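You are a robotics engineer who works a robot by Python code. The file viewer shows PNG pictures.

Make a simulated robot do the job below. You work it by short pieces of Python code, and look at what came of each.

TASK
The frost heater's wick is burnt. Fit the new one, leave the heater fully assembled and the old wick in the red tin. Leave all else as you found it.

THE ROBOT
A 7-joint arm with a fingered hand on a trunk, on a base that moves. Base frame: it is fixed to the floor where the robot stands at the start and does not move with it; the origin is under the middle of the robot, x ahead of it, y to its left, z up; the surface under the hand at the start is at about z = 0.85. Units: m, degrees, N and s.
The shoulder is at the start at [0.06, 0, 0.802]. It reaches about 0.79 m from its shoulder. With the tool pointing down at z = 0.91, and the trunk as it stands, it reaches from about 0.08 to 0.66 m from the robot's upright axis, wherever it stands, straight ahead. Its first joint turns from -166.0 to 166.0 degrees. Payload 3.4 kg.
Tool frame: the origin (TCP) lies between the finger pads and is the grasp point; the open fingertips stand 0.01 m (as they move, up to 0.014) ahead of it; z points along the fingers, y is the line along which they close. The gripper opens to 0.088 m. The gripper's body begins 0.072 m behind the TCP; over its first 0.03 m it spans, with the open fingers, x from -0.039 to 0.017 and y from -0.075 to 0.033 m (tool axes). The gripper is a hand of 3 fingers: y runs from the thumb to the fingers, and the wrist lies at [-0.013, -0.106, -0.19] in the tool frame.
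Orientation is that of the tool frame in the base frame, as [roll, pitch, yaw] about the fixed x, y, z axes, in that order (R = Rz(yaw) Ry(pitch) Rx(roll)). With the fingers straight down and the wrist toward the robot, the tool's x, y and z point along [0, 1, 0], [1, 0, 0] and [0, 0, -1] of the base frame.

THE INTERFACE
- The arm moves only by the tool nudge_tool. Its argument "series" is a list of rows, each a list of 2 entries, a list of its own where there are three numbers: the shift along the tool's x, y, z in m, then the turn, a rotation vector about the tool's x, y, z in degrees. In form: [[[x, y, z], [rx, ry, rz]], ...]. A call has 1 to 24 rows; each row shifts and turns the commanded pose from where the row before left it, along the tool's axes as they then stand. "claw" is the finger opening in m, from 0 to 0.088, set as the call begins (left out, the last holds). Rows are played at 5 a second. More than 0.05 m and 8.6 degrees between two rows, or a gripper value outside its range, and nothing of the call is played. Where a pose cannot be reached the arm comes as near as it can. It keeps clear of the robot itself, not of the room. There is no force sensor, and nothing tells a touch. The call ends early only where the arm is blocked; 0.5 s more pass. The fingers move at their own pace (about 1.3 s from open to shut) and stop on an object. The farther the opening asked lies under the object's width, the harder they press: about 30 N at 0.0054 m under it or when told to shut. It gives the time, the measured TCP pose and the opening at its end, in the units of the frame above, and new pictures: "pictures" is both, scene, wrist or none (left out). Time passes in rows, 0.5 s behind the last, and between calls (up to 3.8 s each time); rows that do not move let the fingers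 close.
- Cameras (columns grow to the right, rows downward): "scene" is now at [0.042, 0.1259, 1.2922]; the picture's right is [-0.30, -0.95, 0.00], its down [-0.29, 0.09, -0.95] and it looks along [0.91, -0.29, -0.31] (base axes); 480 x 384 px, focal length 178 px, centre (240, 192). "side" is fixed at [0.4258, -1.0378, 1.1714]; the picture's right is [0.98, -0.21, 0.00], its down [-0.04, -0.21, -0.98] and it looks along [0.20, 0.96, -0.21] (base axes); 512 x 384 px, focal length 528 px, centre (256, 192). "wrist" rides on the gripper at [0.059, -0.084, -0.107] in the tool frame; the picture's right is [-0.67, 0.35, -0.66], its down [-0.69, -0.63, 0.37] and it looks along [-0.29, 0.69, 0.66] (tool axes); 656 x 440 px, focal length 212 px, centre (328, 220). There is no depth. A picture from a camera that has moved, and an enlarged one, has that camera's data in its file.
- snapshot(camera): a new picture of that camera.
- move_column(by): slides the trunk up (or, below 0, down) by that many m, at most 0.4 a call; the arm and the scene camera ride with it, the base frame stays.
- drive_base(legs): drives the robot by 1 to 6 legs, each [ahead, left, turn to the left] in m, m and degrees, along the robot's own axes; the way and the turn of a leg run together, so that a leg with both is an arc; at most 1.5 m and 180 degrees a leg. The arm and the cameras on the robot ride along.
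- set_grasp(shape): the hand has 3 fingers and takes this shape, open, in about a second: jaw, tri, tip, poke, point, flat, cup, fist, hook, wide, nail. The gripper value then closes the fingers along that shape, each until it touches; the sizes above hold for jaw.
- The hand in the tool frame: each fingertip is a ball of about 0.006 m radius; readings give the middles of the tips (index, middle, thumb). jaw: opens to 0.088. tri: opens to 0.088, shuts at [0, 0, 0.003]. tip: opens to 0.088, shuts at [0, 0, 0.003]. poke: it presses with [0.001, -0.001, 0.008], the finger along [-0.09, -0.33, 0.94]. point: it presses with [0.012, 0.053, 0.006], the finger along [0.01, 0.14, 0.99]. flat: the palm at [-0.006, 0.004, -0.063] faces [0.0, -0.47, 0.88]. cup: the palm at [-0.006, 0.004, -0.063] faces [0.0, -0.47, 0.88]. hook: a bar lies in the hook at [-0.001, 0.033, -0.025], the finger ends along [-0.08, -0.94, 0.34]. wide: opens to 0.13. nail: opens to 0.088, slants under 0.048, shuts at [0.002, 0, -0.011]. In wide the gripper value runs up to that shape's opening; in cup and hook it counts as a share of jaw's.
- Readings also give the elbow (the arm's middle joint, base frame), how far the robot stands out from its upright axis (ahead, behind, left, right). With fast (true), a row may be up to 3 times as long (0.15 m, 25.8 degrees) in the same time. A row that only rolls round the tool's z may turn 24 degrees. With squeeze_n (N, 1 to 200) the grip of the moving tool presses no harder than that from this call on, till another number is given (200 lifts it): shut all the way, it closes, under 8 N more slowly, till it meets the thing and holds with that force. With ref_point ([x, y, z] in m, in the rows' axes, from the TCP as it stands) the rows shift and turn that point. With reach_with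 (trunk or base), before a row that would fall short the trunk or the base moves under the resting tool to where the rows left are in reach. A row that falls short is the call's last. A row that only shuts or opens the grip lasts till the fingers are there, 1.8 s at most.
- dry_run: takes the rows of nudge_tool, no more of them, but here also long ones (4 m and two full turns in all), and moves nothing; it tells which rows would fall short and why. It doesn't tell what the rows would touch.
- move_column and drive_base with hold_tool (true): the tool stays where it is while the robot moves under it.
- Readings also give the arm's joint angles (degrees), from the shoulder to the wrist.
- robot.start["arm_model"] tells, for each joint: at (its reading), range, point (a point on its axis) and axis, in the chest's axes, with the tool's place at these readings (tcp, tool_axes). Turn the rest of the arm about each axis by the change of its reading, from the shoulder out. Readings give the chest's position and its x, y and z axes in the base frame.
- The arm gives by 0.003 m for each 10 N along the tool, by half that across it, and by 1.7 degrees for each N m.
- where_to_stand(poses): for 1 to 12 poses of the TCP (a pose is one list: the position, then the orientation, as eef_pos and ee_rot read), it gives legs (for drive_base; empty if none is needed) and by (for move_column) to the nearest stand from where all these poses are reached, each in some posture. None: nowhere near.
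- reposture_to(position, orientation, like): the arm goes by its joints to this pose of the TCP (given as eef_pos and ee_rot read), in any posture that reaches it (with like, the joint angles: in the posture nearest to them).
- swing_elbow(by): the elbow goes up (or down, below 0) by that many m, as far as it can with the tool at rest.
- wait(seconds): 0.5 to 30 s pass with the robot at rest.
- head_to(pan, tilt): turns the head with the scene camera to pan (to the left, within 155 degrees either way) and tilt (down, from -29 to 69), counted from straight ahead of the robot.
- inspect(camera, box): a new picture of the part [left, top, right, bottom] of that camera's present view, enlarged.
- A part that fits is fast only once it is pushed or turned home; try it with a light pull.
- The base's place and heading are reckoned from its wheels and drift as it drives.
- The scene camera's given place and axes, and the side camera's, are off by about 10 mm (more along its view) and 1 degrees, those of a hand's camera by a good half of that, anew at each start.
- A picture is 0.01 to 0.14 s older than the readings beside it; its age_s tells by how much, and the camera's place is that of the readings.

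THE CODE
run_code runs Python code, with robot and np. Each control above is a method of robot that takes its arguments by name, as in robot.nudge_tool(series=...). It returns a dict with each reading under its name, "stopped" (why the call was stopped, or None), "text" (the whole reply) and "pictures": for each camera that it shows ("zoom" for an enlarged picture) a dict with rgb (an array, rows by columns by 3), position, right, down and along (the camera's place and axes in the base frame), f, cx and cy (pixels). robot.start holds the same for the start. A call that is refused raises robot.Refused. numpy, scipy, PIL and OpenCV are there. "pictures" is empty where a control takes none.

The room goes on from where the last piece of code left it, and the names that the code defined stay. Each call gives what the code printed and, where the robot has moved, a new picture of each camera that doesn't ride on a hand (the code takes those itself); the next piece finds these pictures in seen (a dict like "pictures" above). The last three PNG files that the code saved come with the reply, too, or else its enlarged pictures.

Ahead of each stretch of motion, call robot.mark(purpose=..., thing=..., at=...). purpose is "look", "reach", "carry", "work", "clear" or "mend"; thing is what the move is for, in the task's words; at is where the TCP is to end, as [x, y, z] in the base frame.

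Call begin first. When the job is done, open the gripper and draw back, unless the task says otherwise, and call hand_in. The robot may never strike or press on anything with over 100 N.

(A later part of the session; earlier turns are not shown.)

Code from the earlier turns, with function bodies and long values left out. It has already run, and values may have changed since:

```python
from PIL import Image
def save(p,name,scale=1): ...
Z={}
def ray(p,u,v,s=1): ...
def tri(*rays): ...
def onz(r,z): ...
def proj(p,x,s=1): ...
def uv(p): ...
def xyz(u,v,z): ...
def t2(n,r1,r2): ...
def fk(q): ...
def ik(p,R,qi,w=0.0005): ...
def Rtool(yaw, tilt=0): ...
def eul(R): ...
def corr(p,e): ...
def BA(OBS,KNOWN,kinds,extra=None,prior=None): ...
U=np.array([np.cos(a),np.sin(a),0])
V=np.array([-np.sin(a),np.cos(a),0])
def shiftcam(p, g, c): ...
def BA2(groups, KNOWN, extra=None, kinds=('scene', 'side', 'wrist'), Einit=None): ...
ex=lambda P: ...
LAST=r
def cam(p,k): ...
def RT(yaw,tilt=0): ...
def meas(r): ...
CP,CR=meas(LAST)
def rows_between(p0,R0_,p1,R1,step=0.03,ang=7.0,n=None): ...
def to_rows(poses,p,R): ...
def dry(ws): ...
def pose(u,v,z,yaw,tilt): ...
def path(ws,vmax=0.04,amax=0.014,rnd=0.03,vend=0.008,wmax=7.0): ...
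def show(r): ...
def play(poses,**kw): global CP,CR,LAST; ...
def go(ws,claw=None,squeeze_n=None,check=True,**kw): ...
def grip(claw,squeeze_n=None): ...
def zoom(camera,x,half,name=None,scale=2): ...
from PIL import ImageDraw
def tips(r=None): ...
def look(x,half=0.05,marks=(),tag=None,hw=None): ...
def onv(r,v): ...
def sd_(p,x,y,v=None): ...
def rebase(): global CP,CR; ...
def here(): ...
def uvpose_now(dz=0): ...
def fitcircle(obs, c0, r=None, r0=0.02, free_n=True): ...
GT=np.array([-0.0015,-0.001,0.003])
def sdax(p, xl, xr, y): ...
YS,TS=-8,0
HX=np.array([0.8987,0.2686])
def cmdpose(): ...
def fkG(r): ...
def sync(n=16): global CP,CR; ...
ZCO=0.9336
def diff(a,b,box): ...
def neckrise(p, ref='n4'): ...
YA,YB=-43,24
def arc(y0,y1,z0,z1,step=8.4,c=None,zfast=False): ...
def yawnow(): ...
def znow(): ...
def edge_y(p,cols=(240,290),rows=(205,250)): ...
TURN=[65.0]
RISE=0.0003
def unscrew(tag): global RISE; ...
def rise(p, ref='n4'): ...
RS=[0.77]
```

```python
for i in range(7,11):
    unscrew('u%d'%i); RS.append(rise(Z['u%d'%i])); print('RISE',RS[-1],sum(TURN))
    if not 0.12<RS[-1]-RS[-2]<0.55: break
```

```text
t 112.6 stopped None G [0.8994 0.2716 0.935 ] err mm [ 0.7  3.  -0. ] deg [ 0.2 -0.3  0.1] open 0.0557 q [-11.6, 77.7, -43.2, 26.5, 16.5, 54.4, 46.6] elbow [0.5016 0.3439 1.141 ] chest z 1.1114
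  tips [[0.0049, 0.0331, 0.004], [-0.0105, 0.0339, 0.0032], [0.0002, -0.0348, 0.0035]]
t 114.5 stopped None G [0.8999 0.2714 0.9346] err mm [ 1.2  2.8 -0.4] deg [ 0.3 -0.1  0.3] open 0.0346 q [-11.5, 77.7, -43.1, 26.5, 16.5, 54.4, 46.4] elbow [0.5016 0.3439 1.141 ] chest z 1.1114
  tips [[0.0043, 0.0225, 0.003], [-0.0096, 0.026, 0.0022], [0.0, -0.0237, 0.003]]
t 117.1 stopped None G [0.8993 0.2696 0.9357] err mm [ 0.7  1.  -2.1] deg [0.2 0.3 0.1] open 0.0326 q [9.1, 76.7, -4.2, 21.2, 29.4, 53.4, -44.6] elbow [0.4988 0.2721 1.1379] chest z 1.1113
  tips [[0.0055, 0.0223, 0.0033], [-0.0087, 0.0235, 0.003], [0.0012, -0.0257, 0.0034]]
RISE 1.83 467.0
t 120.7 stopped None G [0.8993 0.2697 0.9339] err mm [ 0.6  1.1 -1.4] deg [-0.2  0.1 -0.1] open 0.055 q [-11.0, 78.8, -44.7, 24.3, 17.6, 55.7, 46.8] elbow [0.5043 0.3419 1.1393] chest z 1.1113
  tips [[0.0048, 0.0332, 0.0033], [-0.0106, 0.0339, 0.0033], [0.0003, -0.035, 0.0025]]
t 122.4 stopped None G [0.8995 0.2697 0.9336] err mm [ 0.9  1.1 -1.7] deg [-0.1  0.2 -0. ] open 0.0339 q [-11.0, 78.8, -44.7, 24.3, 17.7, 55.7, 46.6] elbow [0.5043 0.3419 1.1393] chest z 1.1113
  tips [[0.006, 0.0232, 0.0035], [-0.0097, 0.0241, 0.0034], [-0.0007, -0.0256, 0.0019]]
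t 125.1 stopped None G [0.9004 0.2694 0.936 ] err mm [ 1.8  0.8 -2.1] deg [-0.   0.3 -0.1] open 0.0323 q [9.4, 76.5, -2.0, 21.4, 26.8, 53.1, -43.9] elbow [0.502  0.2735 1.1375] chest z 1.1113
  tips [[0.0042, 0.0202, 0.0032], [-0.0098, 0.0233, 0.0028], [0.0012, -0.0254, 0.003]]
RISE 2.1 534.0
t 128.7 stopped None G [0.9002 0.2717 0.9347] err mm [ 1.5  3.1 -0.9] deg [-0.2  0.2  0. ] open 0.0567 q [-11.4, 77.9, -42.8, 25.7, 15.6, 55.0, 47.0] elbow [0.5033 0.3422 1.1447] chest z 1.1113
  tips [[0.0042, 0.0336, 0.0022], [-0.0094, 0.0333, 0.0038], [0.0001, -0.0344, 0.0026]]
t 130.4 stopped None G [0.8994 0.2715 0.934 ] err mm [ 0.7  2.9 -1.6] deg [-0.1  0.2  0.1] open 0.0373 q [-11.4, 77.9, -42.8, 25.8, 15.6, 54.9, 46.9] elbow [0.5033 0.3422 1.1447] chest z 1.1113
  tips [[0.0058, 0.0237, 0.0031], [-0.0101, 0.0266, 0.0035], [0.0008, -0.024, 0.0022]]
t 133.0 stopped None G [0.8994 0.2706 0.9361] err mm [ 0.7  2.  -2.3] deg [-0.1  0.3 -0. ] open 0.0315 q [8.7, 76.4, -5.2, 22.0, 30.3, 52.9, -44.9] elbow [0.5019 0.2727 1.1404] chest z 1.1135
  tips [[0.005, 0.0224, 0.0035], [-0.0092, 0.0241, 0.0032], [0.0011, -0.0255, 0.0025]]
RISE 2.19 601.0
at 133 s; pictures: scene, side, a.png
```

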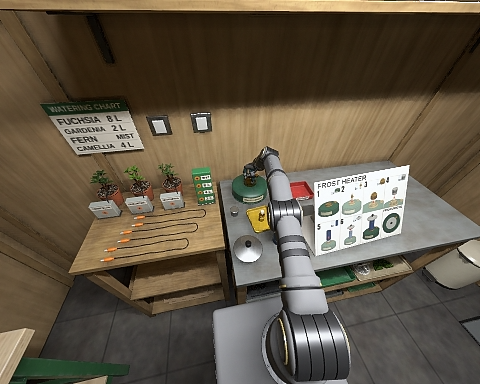

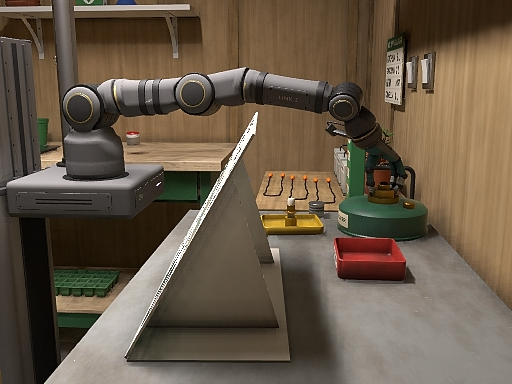

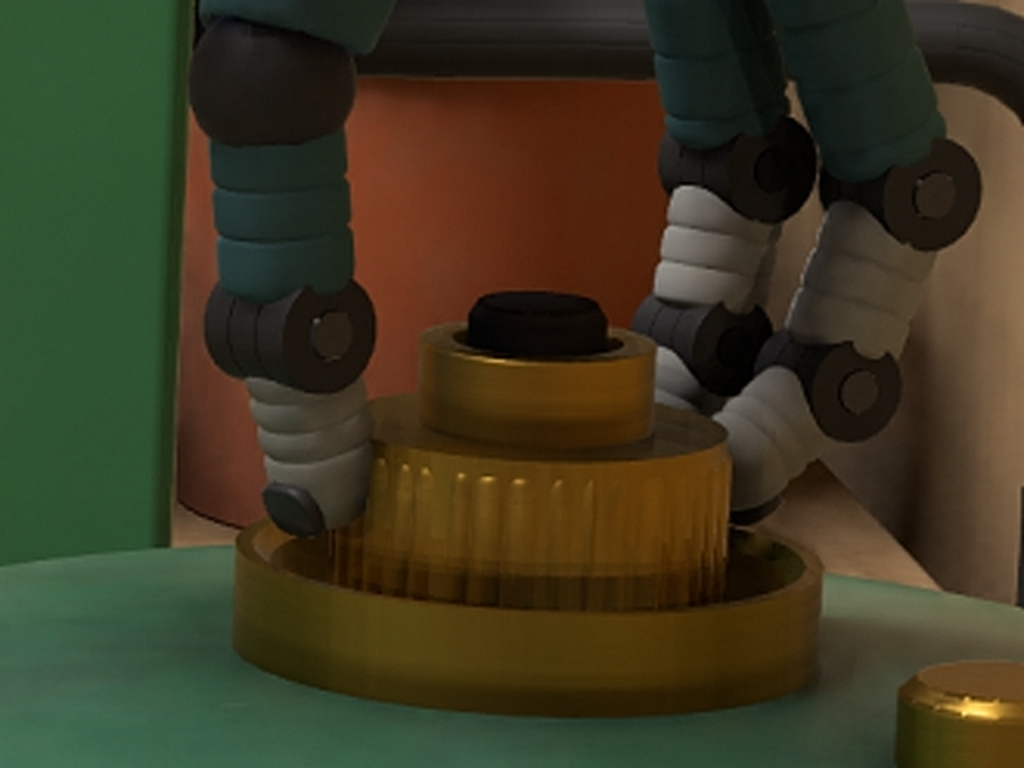

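```python
import cv2
def shift(p,ref,box):
    l,t,r_,b_=box
    a=cv2.cvtColor(Z[ref]['rgb'],cv2.COLOR_RGB2LAB)[...,1].astype(np.float32); b=cv2.cvtColor(p['rgb'],cv2.COLOR_RGB2LAB)[...,1].astype(np.float32)
    m=14; res=cv2.matchTemplate(b[t-m:min(b_+m,384),l-m:r_+m],a[t:b_,l:r_],cv2.TM_CCOEFF_NORMED)
    y,x=np.unravel_index(res.argmax(),res.shape)
    f=lambda a0,a1,a2:(a0-a2)/(2*(a0-2*a1+a2))
    return np.array([x-m+f(*res[y,x-1:x+2]),y-m+f(*res[y-1:y+2,x])])
def rise(p,ref='n4'):
    s=shift(p,ref,(105,300,420,368))
    def edge(q,dx):
        g=cv2.warpAffine(q['rgb'].astype(np.float32),np.float32([[1,0,-dx],[0,1,0]]),(512,384)); out=[]
        for c in range(212,226):
            col=g[120:190,c]; h=col[:,1]/(col[:,0]+1)
            lo=np.median(h[:8]); idx=np.where(h>lo+0.09)[0]
            if len(idx) and idx[0]>0:
                i=idx[0]; out.append(i-1+(lo+0.09-h[i-1])/(h[i]-h[i-1]))
        return np.mean(out)
    k=1.15/p['f']*1000
    return round(float((edge(Z[ref],0)-edge(p,s[0])+s[1])*k),2),np.round(s*k,2)
for k in ['n8']+['u%d'%i for i in range(2,10)]: print(k,rise(Z[k]))
Z['u9s']=zoom('scene',xyz(*HX,0.91),0.12,'b.png')
Z['u9w']=zoom('wrist',xyz(*HX,0.93),0.06,'c.png')
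q=cam(Z['u9s'],'scene'); im=Image.open('b.png'); d=ImageDraw.Draw(im)
for a_ in np.arange(0,360,10):
    for rr,zz in ((0.0334,0.927),):
        c=proj(q,xyz(HX[0]+rr*np.cos(np.radians(a_)),HX[1]+rr*np.sin(np.radians(a_)),zz),2); d.ellipse([c[0]-1,c[1]-1,c[0]+1,c[1]+1],fill=(0,255,255))
im.save('b.png')
```

```text
n8 (0.22, array([-0.18,  0.01]))
u2 (0.47, array([-0.14,  0.01]))
u3 (0.73, array([-0.16,  0.  ]))
u4 (1.0, array([-0.18, -0.  ]))
u5 (1.24, array([-0.17, -0.01]))
u6 (1.55, array([-0.18, -0.01]))
u7 (1.78, array([-0.17, -0.01]))
u8 (2.05, array([-0.16, -0.01]))
u9 (2.3, array([0.44, 0.  ]))
at 133 s; pictures: c.png, b.png
```

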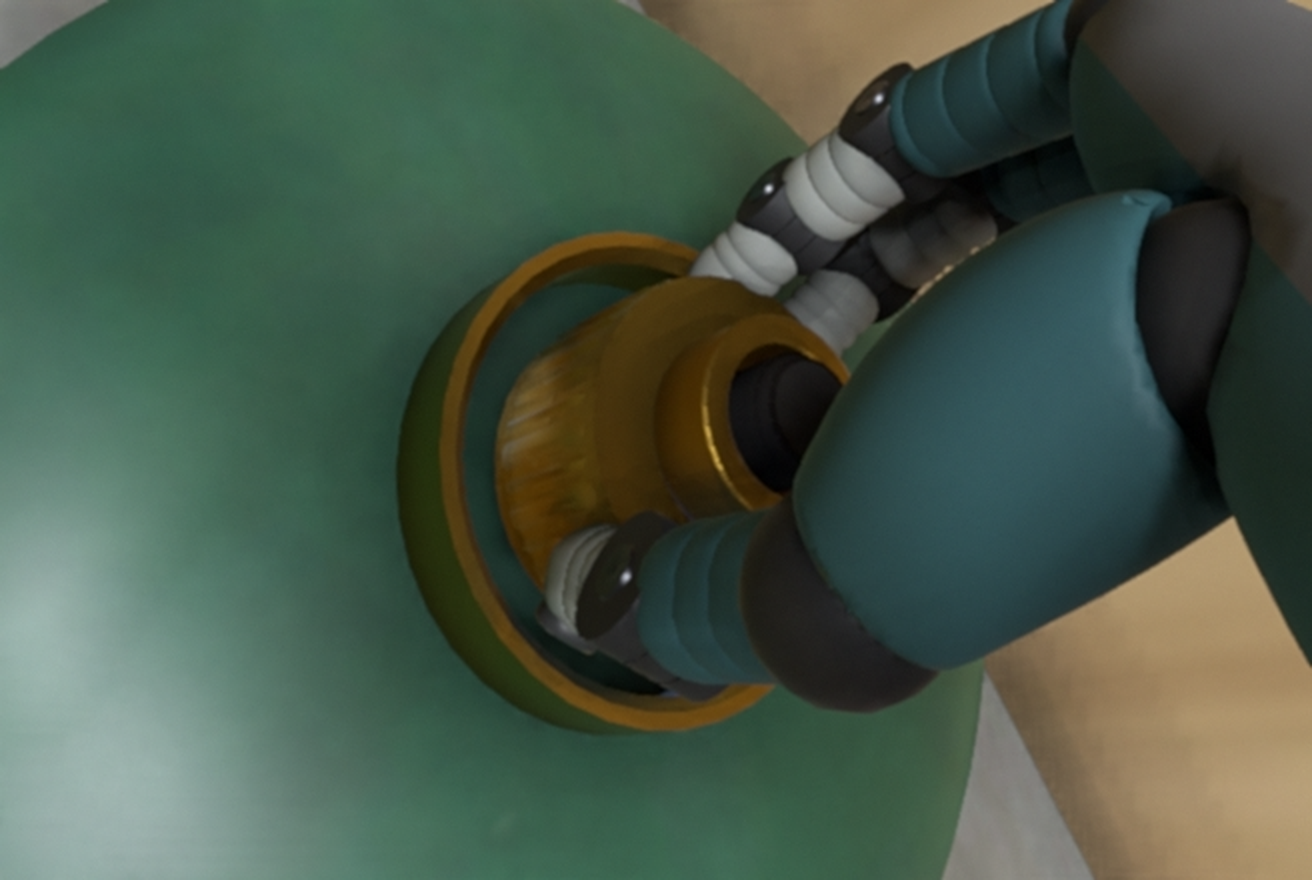

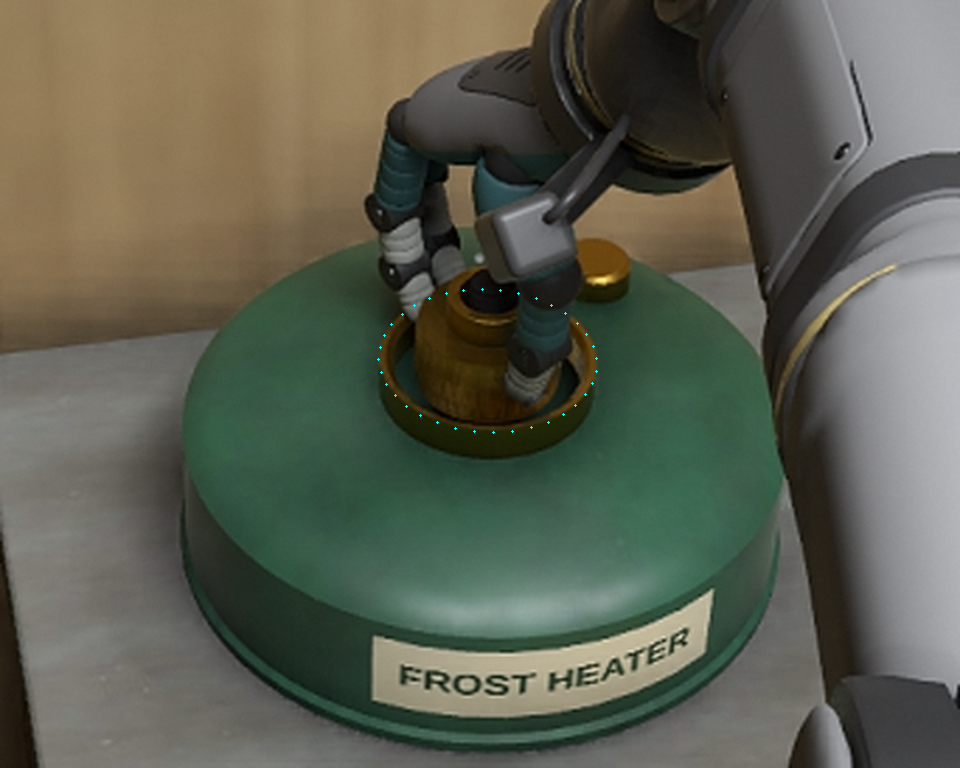

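```python
HX=np.array([0.8991,0.2686]); RS[-1]=2.3
def unscrew(tag):
    zg=ZCO-0.0002+RS[-1]/1000
    play([(CP,CR)]+arc(yawnow(),YA,znow(),zg,zfast=True),claw=0.055)
    grip(0.0,18)
    play(arc(YA,YB,zg,zg+0.0025))
    TURN.append(YB-YA)
    Z[tag]=zoom('side',xyz(0.8987,0.2686,0.945),0.045,'a.png')
for i in range(10,14):
    unscrew('u%d'%i); a_,s_=rise(Z['u%d'%i]); RS.append(a_); print('RISE',a_,s_,sum(TURN))
    if not 0.12<RS[-1]-RS[-2]<0.45 or abs(s_[0]-0.44)>1: break
```

```text
t 136.6 stopped None G [0.901  0.2704 0.9344] err mm [ 1.9  1.8 -1.3] deg [ 0.1 -0.   0. ] open 0.0548 q [-10.7, 79.5, -45.1, 23.2, 18.4, 56.0, 46.8] elbow [0.5061 0.3387 1.1341] chest z 1.1136
  tips [[0.0046, 0.0334, 0.0031], [-0.0085, 0.0323, 0.0033], [0.0001, -0.0348, 0.0019]]
t 138.0 stopped None G [0.9014 0.2706 0.9343] err mm [ 2.3  2.  -1.4] deg [ 0.1 -0.   0.1] open 0.0363 q [-10.7, 79.5, -45.1, 23.2, 18.5, 55.9, 46.7] elbow [0.5061 0.3387 1.1341] chest z 1.1137
  tips [[0.0047, 0.0246, 0.003], [-0.0093, 0.0262, 0.0023], [-0.0007, -0.0247, 0.0028]]
t 140.6 stopped None G [0.8993 0.2703 0.9368] err mm [ 0.2  1.7 -1.4] deg [-0.   0.3 -0.2] open 0.0334 q [9.2, 75.8, -2.5, 23.2, 27.6, 52.1, -44.5] elbow [0.502  0.2737 1.143 ] chest z 1.1137
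  tips [[0.0064, 0.0215, 0.0028], [-0.0089, 0.0239, 0.0025], [0.0007, -0.0262, 0.0031]]
RISE 2.53 [0.43 0.01] 668.0
t 144.2 stopped None G [0.9008 0.2701 0.9336] err mm [ 1.7  1.5 -2.3] deg [ 0.2  0.  -0.1] open 0.0557 q [-10.4, 79.1, -43.0, 23.3, 16.2, 55.9, 47.2] elbow [0.5045 0.3397 1.1372] chest z 1.1137
  tips [[0.0052, 0.0325, 0.0028], [-0.0092, 0.0332, 0.0026], [0.0, -0.0349, 0.0028]]
t 146.1 stopped None G [0.9014 0.2699 0.9337] err mm [ 2.3  1.3 -2.2] deg [0.2 0.1 0.1] open 0.0352 q [-10.3, 79.1, -43.0, 23.2, 16.3, 55.9, 47.1] elbow [0.5061 0.3402 1.1405] chest z 1.1137
  tips [[0.0046, 0.0242, 0.0032], [-0.0095, 0.0256, 0.0044], [-0.0006, -0.0249, 0.0027]]
t 148.7 stopped None G [0.9006 0.2705 0.9367] err mm [ 1.5  1.9 -1.7] deg [0.1 0.  0.1] open 0.0327 q [8.8, 76.6, -5.3, 21.4, 30.6, 53.3, -44.8] elbow [0.5037 0.2747 1.1387] chest z 1.1106
  tips [[0.0051, 0.0208, 0.0029], [-0.0087, 0.0233, 0.0037], [0.0019, -0.0259, 0.0032]]
RISE 2.75 [ 0.43 -0.  ] 735.0
t 152.5 stopped None G [0.9012 0.2716 0.9355] err mm [ 2.1  3.  -0.7] deg [ 0.   0.1 -0.1] open 0.0556 q [-10.6, 79.5, -45.2, 22.5, 18.4, 56.8, 46.8] elbow [0.5071 0.3397 1.1314] chest z 1.1106
  tips [[0.0044, 0.033, 0.0027], [-0.0093, 0.0331, 0.0028], [0.0005, -0.0348, 0.0032]]
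t 154.2 stopped None G [0.9014 0.2721 0.9351] err mm [ 2.3  3.5 -1. ] deg [0.2 0.2 0.1] open 0.037 q [-10.6, 79.5, -45.2, 22.5, 18.4, 56.7, 46.7] elbow [0.5037 0.3415 1.1333] chest z 1.1106
  tips [[0.0056, 0.024, 0.0021], [-0.0081, 0.0268, 0.0024], [-0.0002, -0.0242, 0.0026]]
t 156.7 stopped None G [0.8991 0.2714 0.936 ] err mm [ 0.   2.8 -2.7] deg [-0.1  0.4 -0.2] open 0.0335 q [9.0, 76.1, -3.2, 22.1, 27.9, 52.7, -44.0] elbow [0.5009 0.2734 1.1397] chest z 1.1106
  tips [[0.0052, 0.0202, 0.0026], [-0.0094, 0.0236, 0.0029], [0.0006, -0.0257, 0.003]]
RISE 3.01 [ 0.48 -0.  ] 802.0
t 160.3 stopped None G [0.9002 0.2716 0.9374] err mm [1.1 3.  1. ] deg [ 0.2  0.  -0.1] open 0.0538 q [-10.7, 78.5, -43.0, 24.0, 16.3, 55.9, 47.0] elbow [0.5031 0.3391 1.1403] chest z 1.1106
  tips [[0.0052, 0.0326, 0.003], [-0.0089, 0.033, 0.0029], [0.0002, -0.0349, 0.0025]]
t 162.0 stopped None G [0.9008 0.2715 0.937 ] err mm [1.7 2.8 0.6] deg [ 0.4 -0.1  0.1] open 0.0358 q [-10.2, 78.9, -43.0, 22.9, 16.3, 56.4, 47.0] elbow [0.5038 0.3394 1.1384] chest z 1.1106
  tips [[0.0048, 0.0239, 0.0031], [-0.0108, 0.0262, 0.0034], [0.0001, -0.0245, 0.0017]]
t 164.4 stopped None G [0.9004 0.2714 0.9366] err mm [ 1.3  2.8 -2.3] deg [-0.3 -0.  -0.2] open 0.0326 q [8.5, 75.0, -4.9, 23.9, 30.0, 52.0, -44.9] elbow [0.5019 0.2751 1.1453] chest z 1.1081
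  tips [[0.0047, 0.0212, 0.0039], [-0.0087, 0.0236, 0.0035], [0.0021, -0.0269, 0.0029]]
RISE 3.28 [0.51 0.  ] 869.0
at 164 s; pictures: scene, side, a.png
```

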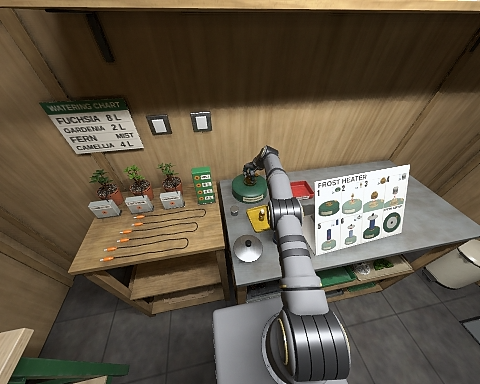

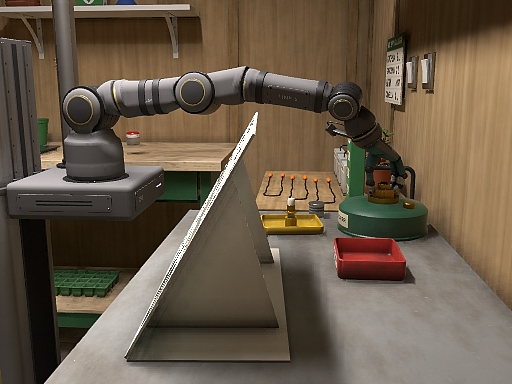

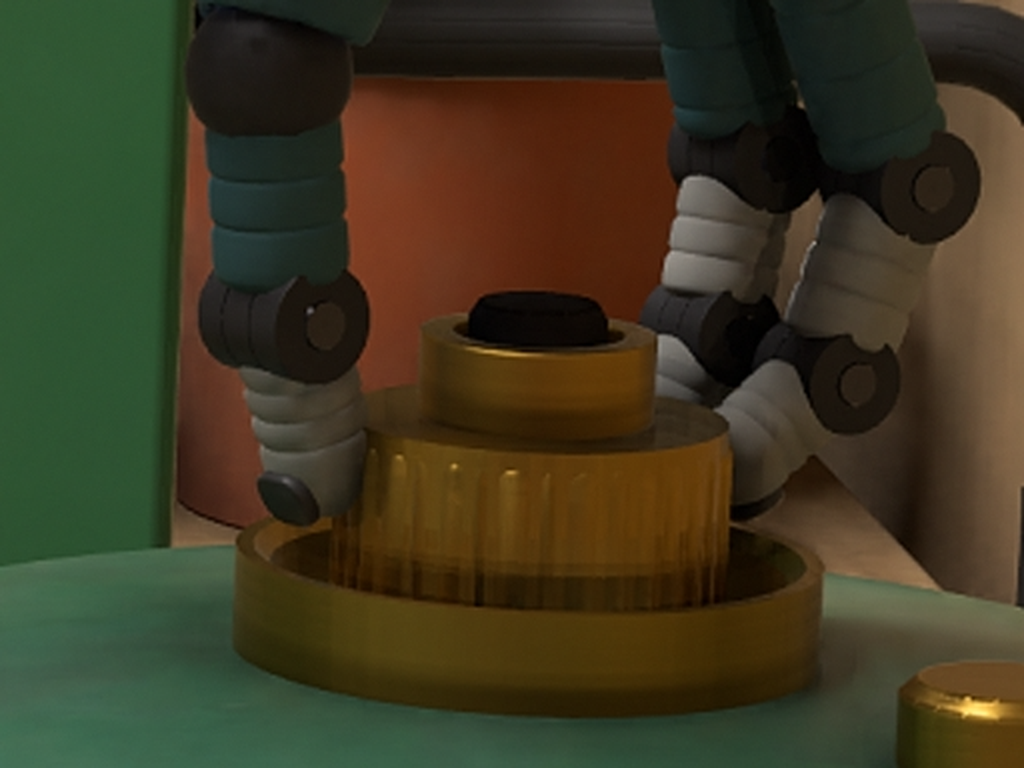

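```python
sync()
Z['u13w']=zoom('wrist',xyz(*HX,0.925),0.04,'c.png')
Z['u13s']=zoom('scene',xyz(*HX,0.93),0.06,'b.png')
```

```text
sync n 16 rms 0.17 cmdG [0.9014 0.2713 0.9388] cmd-tracked [ 2.3  2.8 -0.1] [-0.04  0.05 -0.07] meas-cmd [-1.   0.  -2.2] [-0.26 -0.09 -0.13]
at 164 s; pictures: scene, side, c.png, b.png
```

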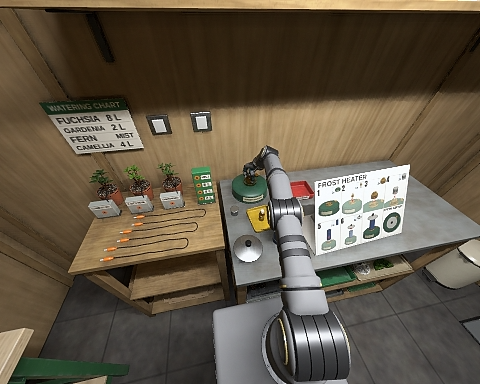

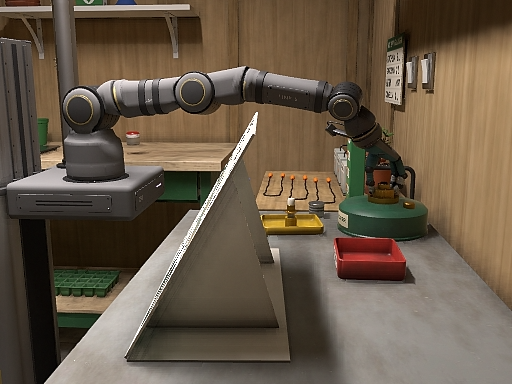

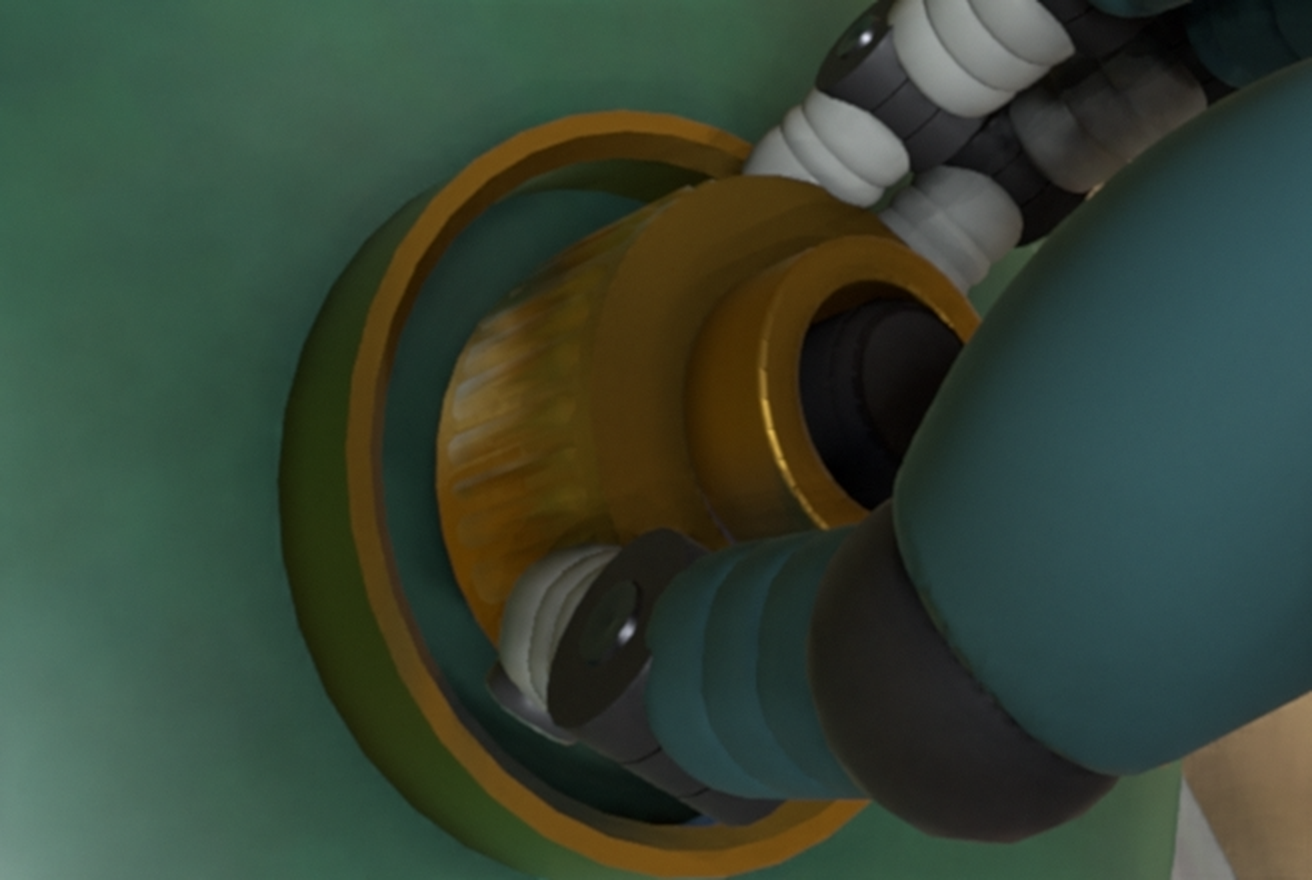

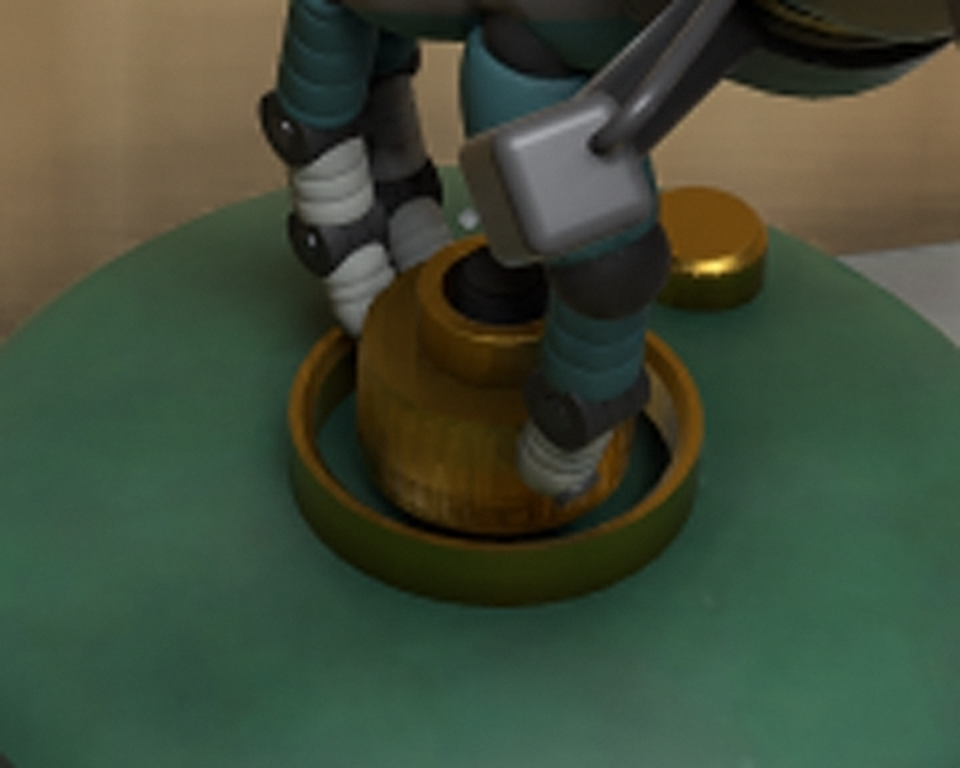

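```python
print(LAST['robot x, y, heading'],LAST['chest position'],Z['n1']['r']['robot x, y, heading'],Z['n1']['r']['chest position'])
w=cam(Z['u13w'],'wrist')
print(fitcircle([(w,[(620,110),(520,132),(430,205),(370,310),(346,440),(360,570),(410,700),(490,805),(590,862),(700,878),(800,855),(730,137)],2)],xyz(*HX,0.927),r=0.0334,free_n=False))
print(fitcircle([(cam(Z['u13s'],'scene'),[(288,415),(305,362),(345,325),(703,420),(690,370),(655,333),(320,490),(400,535),(495,549),(600,530),(675,485)],2),(cam(Z['u13'],'side'),[(236,543),(823,570),(530,615),(370,600),(680,612)],2)],xyz(*HX,0.926),r=0.0334,free_n=False))
for i in range(14,18):
    unscrew('u%d'%i); a_,s_=rise(Z['u%d'%i]); RS.append(a_); print('RISE',a_,s_,sum(TURN)); sync(8)
    if not 0.12<RS[-1]-RS[-2]<0.45 or abs(s_[0]-0.44)>1: break
```

```text
[0.2702, 0.2462, -16.8] [0.2685, 0.2467, 1.1081] [0.2702, 0.2462, -16.8] [0.2674, 0.2484, 1.111]
(array([0.8977, 0.266 , 0.9292]), 0.0334, array([0., 0.]), 0.16)
(array([0.8993, 0.2684, 0.9271]), 0.0334, array([0., 0.]), 0.42)
t 168.2 stopped None G [0.899  0.2686 0.9359] err mm [-0.1 -0.  -0.8] deg [ 0.3 -0.1 -0.1] open 0.0548 q [-12.0, 77.4, -45.0, 27.2, 18.6, 54.6, 45.8] elbow [0.5036 0.3438 1.1421] chest z 1.1082
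  tips [[0.0052, 0.0339, 0.0024], [-0.008, 0.0325, 0.0025], [-0.0004, -0.0345, 0.0032]]
t 169.7 stopped None G [0.898  0.2681 0.9347] err mm [-1.1 -0.5 -2. ] deg [ 0.2  0.  -0.1] open 0.0359 q [-11.9, 77.4, -45.0, 27.3, 18.6, 54.5, 45.7] elbow [0.5036 0.3438 1.1421] chest z 1.1082
  tips [[0.0055, 0.0242, 0.0033], [-0.0098, 0.0235, 0.0034], [-0.0004, -0.0248, 0.0015]]
t 172.3 stopped None G [0.8993 0.2679 0.9379] err mm [ 0.2 -0.7 -1.3] deg [-0.1 -0.  -0.1] open 0.033 q [9.6, 74.6, -2.2, 24.5, 27.6, 51.9, -45.0] elbow [0.5002 0.2703 1.1453] chest z 1.1086
  tips [[0.0055, 0.0242, 0.0033], [-0.0101, 0.0226, 0.0039], [-0.0013, -0.0253, 0.003]]
RISE 3.53 [0.49 0.  ] 936.0
sync n 8 rms 0.25 cmdG [0.8995 0.2691 0.9389] cmd-tracked [ 0.4  0.5 -0.3] [ 0.12 -0.12  0.09] meas-cmd [-0.1 -1.2 -1. ] [-0.22  0.11 -0.19]
t 175.9 stopped None G [0.8982 0.269  0.9382] err mm [-0.9  0.4  1.3] deg [-0.   0.2 -0.1] open 0.0558 q [-12.0, 78.1, -46.4, 26.4, 19.8, 55.1, 45.6] elbow [0.5037 0.3436 1.1434] chest z 1.1126
  tips [[0.0042, 0.0343, 0.003], [-0.0101, 0.0329, 0.0034], [0.0005, -0.034, 0.0024]]
t 177.3 stopped None G [0.8987 0.2682 0.9365] err mm [-0.3 -0.4 -0.4] deg [0.2 0.3 0.1] open 0.0358 q [-11.9, 78.1, -46.4, 26.4, 19.9, 55.1, 45.4] elbow [0.5032 0.3447 1.1424] chest z 1.1125
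  tips [[0.0068, 0.024, 0.0031], [-0.0102, 0.0234, 0.003], [0.0001, -0.0252, 0.0028]]
t 179.9 stopped None G [0.9007 0.2672 0.9383] err mm [ 1.6 -1.4 -1.1] deg [-0.4  0.2 -0.2] open 0.033 q [9.2, 74.7, -3.6, 24.6, 28.7, 51.7, -45.2] elbow [0.502  0.2717 1.149 ] chest z 1.1106
  tips [[0.005, 0.0241, 0.0033], [-0.0086, 0.0236, 0.0052], [0.0001, -0.0252, 0.0028]]
RISE 3.82 [ 0.46 -0.  ] 1003.0
sync n 8 rms 0.17 cmdG [0.8989 0.2684 0.9398] cmd-tracked [-0.1 -0.2  0.3] [-0.11  0.16 -0.12] meas-cmd [ 1.8 -1.2 -1.4] [-0.33  0.09 -0.08]
t 183.7 stopped None G [0.8995 0.2686 0.9372] err mm [ 0.4  0.  -0. ] deg [ 0.   0.  -0.1] open 0.055 q [-12.0, 77.3, -44.2, 27.4, 17.4, 54.3, 46.0] elbow [0.5035 0.3424 1.1448] chest z 1.1109
  tips [[0.005, 0.0343, 0.0032], [-0.009, 0.0345, 0.004], [0.0003, -0.0344, 0.0023]]
t 185.3 stopped None G [0.8997 0.2687 0.9368] err mm [ 0.6  0.1 -0.4] deg [ 0.1 -0.  -0.1] open 0.0346 q [-11.9, 77.4, -44.1, 27.3, 17.5, 54.3, 46.1] elbow [0.5035 0.3424 1.1448] chest z 1.1109
  tips [[0.0055, 0.024, 0.0034], [-0.0097, 0.0234, 0.0031], [0.0018, -0.0244, 0.0014]]
t 187.9 stopped None G [0.8992 0.2691 0.9387] err mm [ 0.1  0.5 -1. ] deg [ 0.1  0.2 -0.3] open 0.0335 q [8.7, 74.8, -5.4, 24.6, 31.0, 52.0, -45.5] elbow [0.5003 0.2743 1.148 ] chest z 1.1131
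  tips [[0.0056, 0.0229, 0.0029], [-0.0097, 0.0234, 0.0031], [-0.0001, -0.0248, 0.0024]]
RISE 4.08 [ 0.45 -0.  ] 1070.0
sync n 8 rms 0.17 cmdG [0.8995 0.2693 0.9392] cmd-tracked [ 0.4  0.7 -0.5] [ 0.02 -0.12  0.16] meas-cmd [-0.3 -0.2 -0.5] [ 0.06  0.33 -0.46]
t 191.6 stopped None G [0.9001 0.2685 0.937 ] err mm [ 1.  -0.1 -0.5] deg [-0.  -0.1 -0.1] open 0.0554 q [-11.8, 78.1, -45.8, 26.3, 19.1, 54.9, 46.1] elbow [0.5015 0.3479 1.1434] chest z 1.1131
  tips [[0.005, 0.0334, 0.0047], [-0.0088, 0.0328, 0.0028], [0.0003, -0.0342, 0.003]]
t 193.3 stopped None G [0.9003 0.2688 0.9369] err mm [ 1.2  0.2 -0.6] deg [-0.   0.  -0.1] open 0.0334 q [-12.2, 77.8, -45.7, 27.3, 19.1, 54.4, 45.9] elbow [0.5054 0.3471 1.1433] chest z 1.1131
  tips [[0.0049, 0.0241, 0.0037], [-0.0093, 0.0236, 0.0027], [0.0005, -0.025, 0.003]]
t 196.1 stopped None G [0.8984 0.269  0.9389] err mm [-0.7  0.4 -1.1] deg [-0.   0.1 -0.2] open 0.0319 q [9.5, 73.7, -2.3, 26.4, 28.1, 51.0, -45.4] elbow [0.4978 0.2711 1.153 ] chest z 1.1132
  tips [[0.0052, 0.0238, 0.0045], [-0.0093, 0.0236, 0.0027], [-0.0017, -0.0248, 0.0017]]
RISE 6.71 [ 0.47 -0.  ] 1137.0
sync n 8 rms 0.18 cmdG [0.8987 0.2689 0.9396] cmd-tracked [-0.4  0.3 -0.4] [ 0.13  0.12 -0.12] meas-cmd [-0.3  0.1 -0.7] [-0.15 -0.02 -0.08]
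at 196 s; pictures: scene, side, a.png
```

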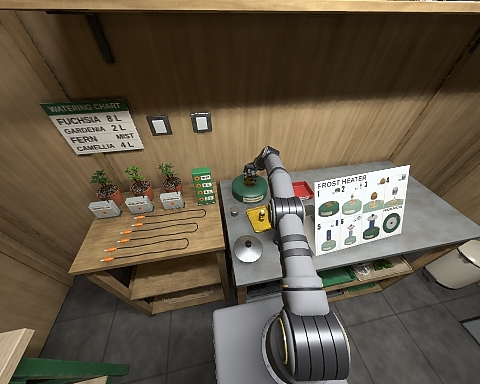

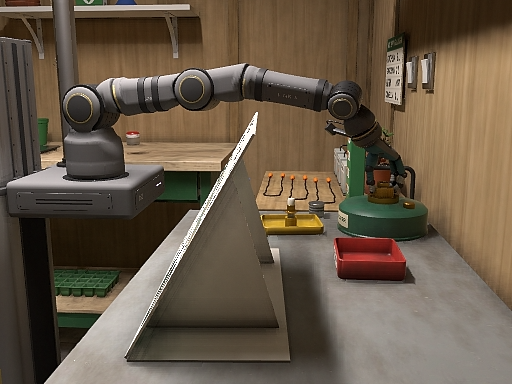

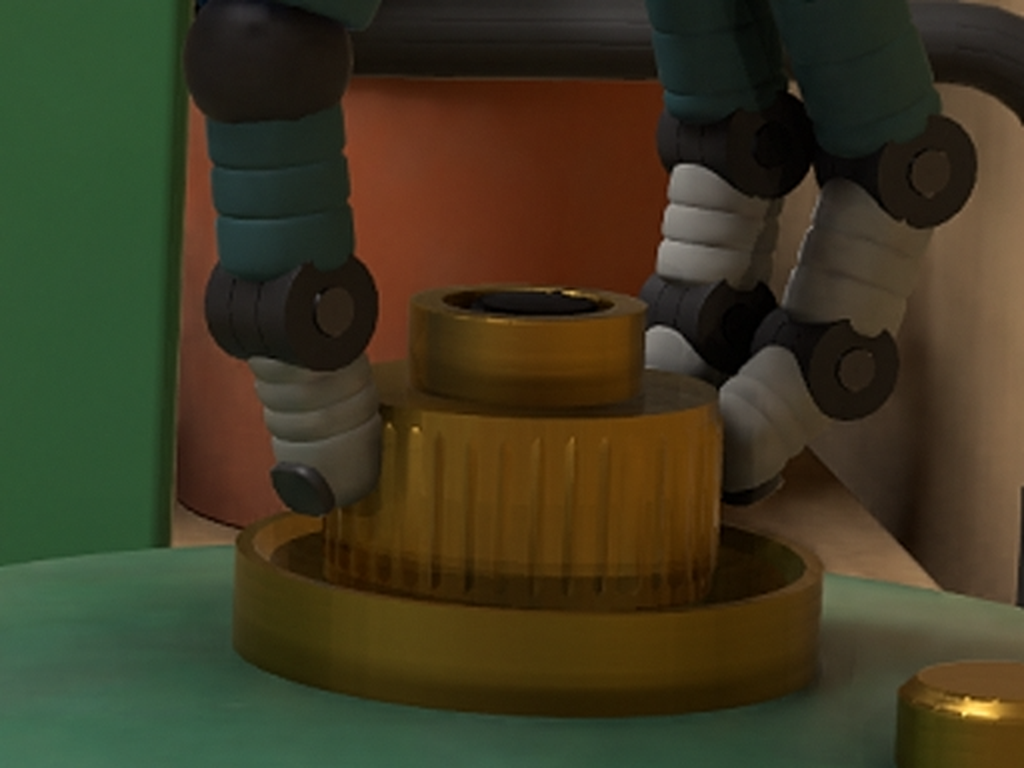

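```python
PN=(0.678,0.372)
robot.mark(purpose='carry',thing="the frost heater's knurled collar",at=[float(x) for x in pose(*PN,0.868,YS,TS)[0]])
sync()
g=uv(CP+CR@GT)
go([pose(g[0]+0.0008,g[1],0.952,YB,0),pose(g[0]+0.0005,g[1],0.99,8,0)],vmax=0.012,amax=0.004,vend=0.003,wmax=5,rnd=0.005)
Z['n9']=zoom('side',xyz(*HX,0.965),0.06,'a.png'); Z['n9r']=LAST
Z['n9w']=zoom('wrist',xyz(*HX,0.95),0.06,'c.png'); Z['n9s']=zoom('scene',xyz(*HX,0.95),0.07,'b.png')
```

```text
sync n 16 rms 0.22 cmdG [0.8987 0.2688 0.9395] cmd-tracked [ 0.  -0.1 -0.1] [-0.15 -0.07 -0.1 ] meas-cmd [-0.3  0.2 -0.6] [0.   0.05 0.02]
t 198.1 stopped None G [0.9    0.2661 0.9911] err mm [ 0.8 -2.7  1.1] deg [0.  0.2 0.2] open 0.0329 q [4.1, 62.6, -10.1, 37.5, 24.5, 46.0, -25.6] elbow [0.4917 0.2904 1.203 ] chest z 1.1131
  tips [[0.0051, 0.0227, 0.0023], [-0.0094, 0.0222, 0.0024], [-0.0004, -0.0257, 0.0017]]
at 198 s; pictures: scene, side, a.png, c.png, b.png
```

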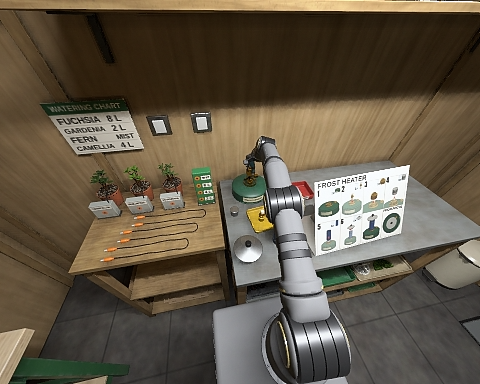

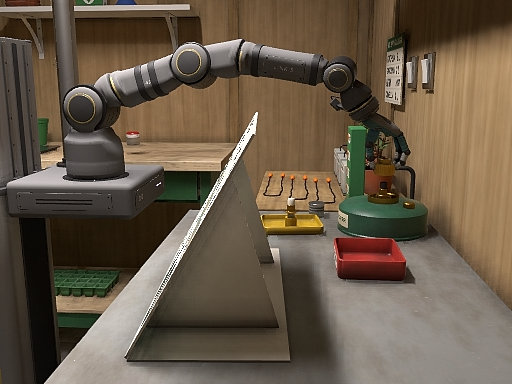

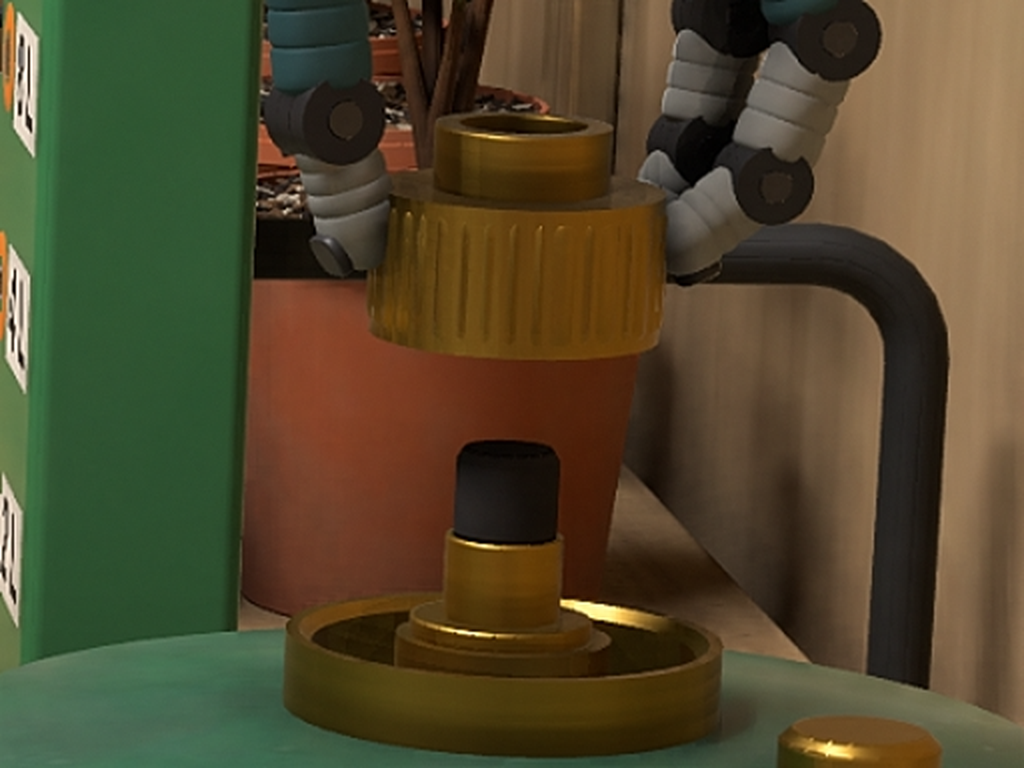

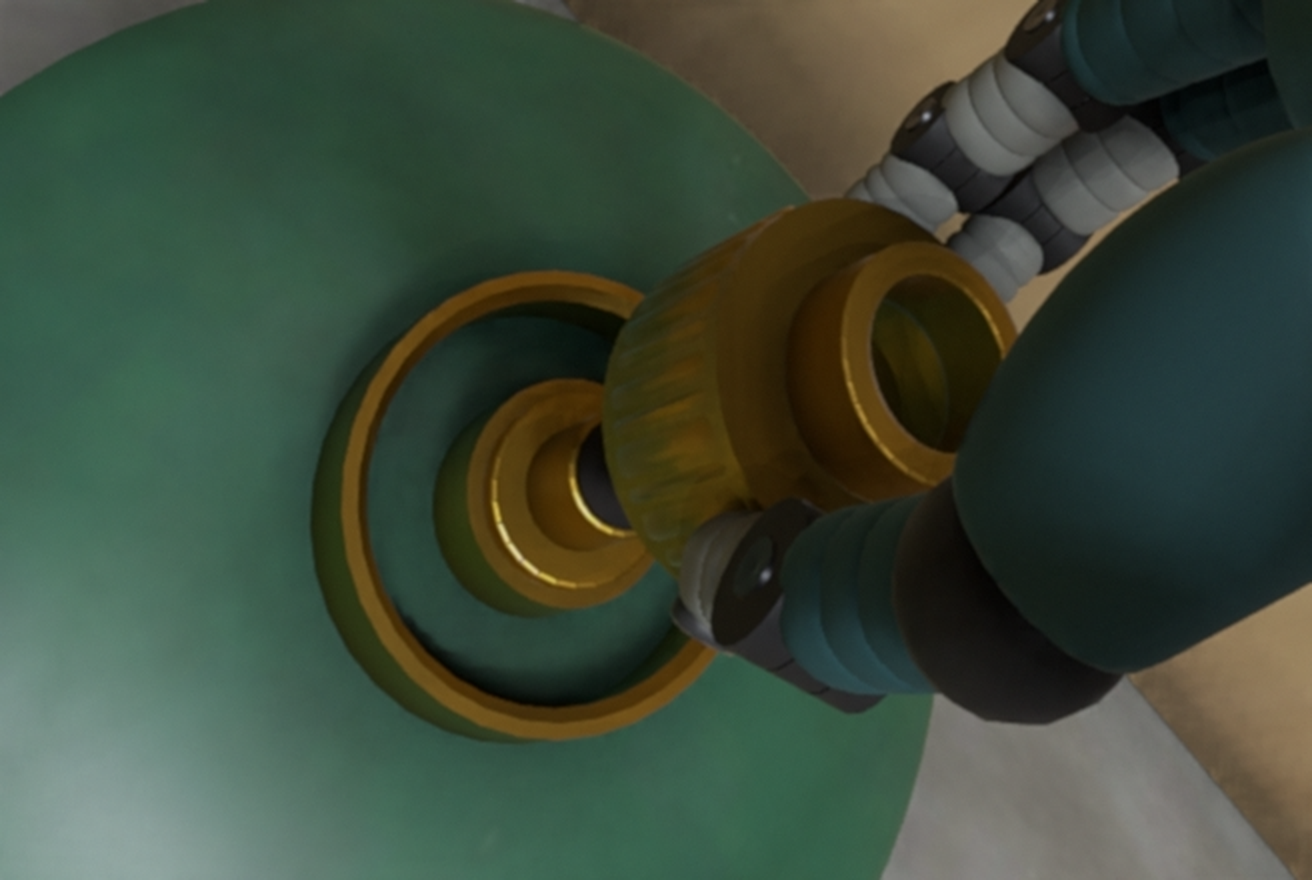

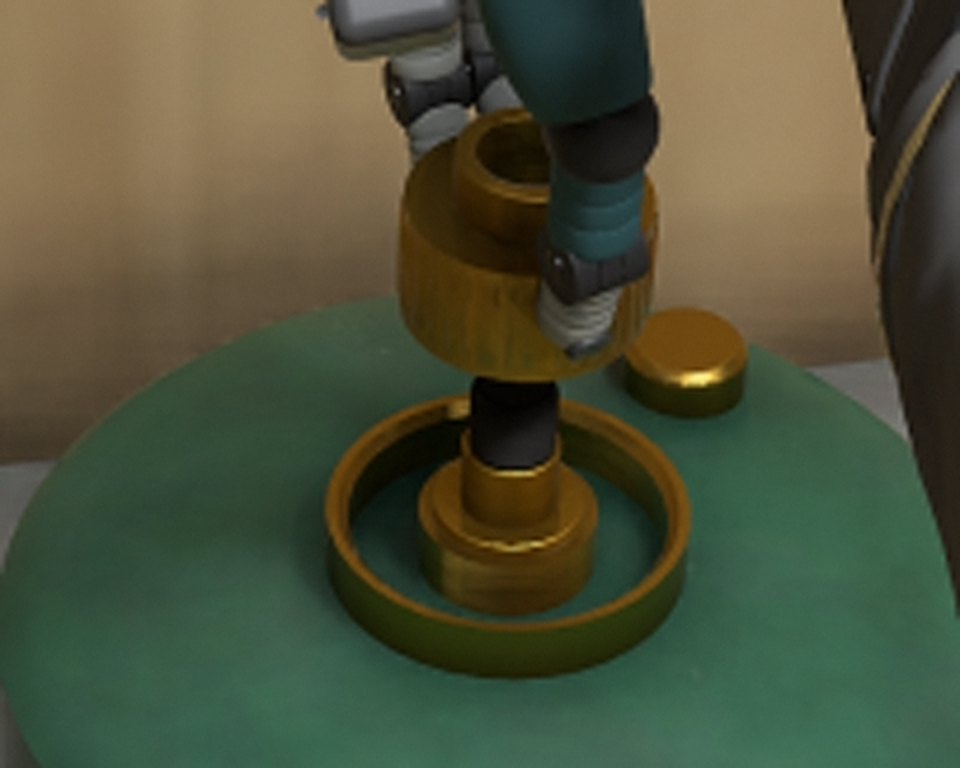

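```python
p=Z['n9']
print('collar neck top',sdax(p,436,613,126),'body top',sdax(p,372,667,191),'bottom',sdax(p,370,661,337))
print('wick top',sdax(p,457,561,450),'ferrule top',sdax(p,446,564,536),'flange top',sdax(p,410,592,617),'tank neck top',sdax(p,396,611,638),'ring',sdax(p,286,723,640))
sync()
zb=sdax(p,370,661,337)[0][2]; zset=0.8513+(here()[2]-0.0005-zb); print(zset)
go([pose(0.84,0.31,0.992,0,0),pose(*PN,0.96,YS,TS),pose(*PN,zset+0.008,YS,TS)],rnd=0.04)
sync()
Z['n10w']=zoom('wrist',xyz(*PN,0.87),0.08,'b.png')
```

```text
collar neck top (array([0.8988, 0.2687, 1.0077]), 0.0133) body top (array([0.8985, 0.2687, 0.9975]), 0.0222) bottom (array([0.899 , 0.2687, 0.9745]), 0.022)
wick top (array([0.8988, 0.2687, 0.9566]), 0.0079) ferrule top (array([0.8988, 0.2687, 0.9429]), 0.009) flange top (array([0.8988, 0.2687, 0.9299]), 0.0139) tank neck top (array([0.8993, 0.2687, 0.9265]), 0.0164) ring (array([0.8995, 0.2687, 0.9262]), 0.0334)
sync n 16 rms 0.19 cmdG [0.8998 0.2685 0.9895] cmd-tracked [ 0.6 -0.3 -0.5] [ 0.06 -0.03  0.04] meas-cmd [ 0.2 -2.4  1.6] [-0.03  0.23  0.16]
0.867363989999797
t 201.2 stopped None G [0.6766 0.3731 0.8752] err mm [-1.4  1.1 -0.2] deg [0.2 0.1 0.2] open 0.0329 q [-33.2, 30.4, -24.4, 123.1, 15.5, -5.9, 7.4] elbow [0.385  0.3907 1.321 ] chest z 1.1103
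  tips [[0.0067, 0.0219, 0.003], [-0.0103, 0.024, 0.0028], [0.0007, -0.0258, 0.0018]]
sync n 16 rms 0.21 cmdG [0.6772 0.372  0.8759] cmd-tracked [-0.8  0.   0.5] [-0.04 -0.01 -0.02] meas-cmd [-0.5  1.1 -0.7] [0.21 0.15 0.22]
at 201 s; pictures: scene, side, b.png
```

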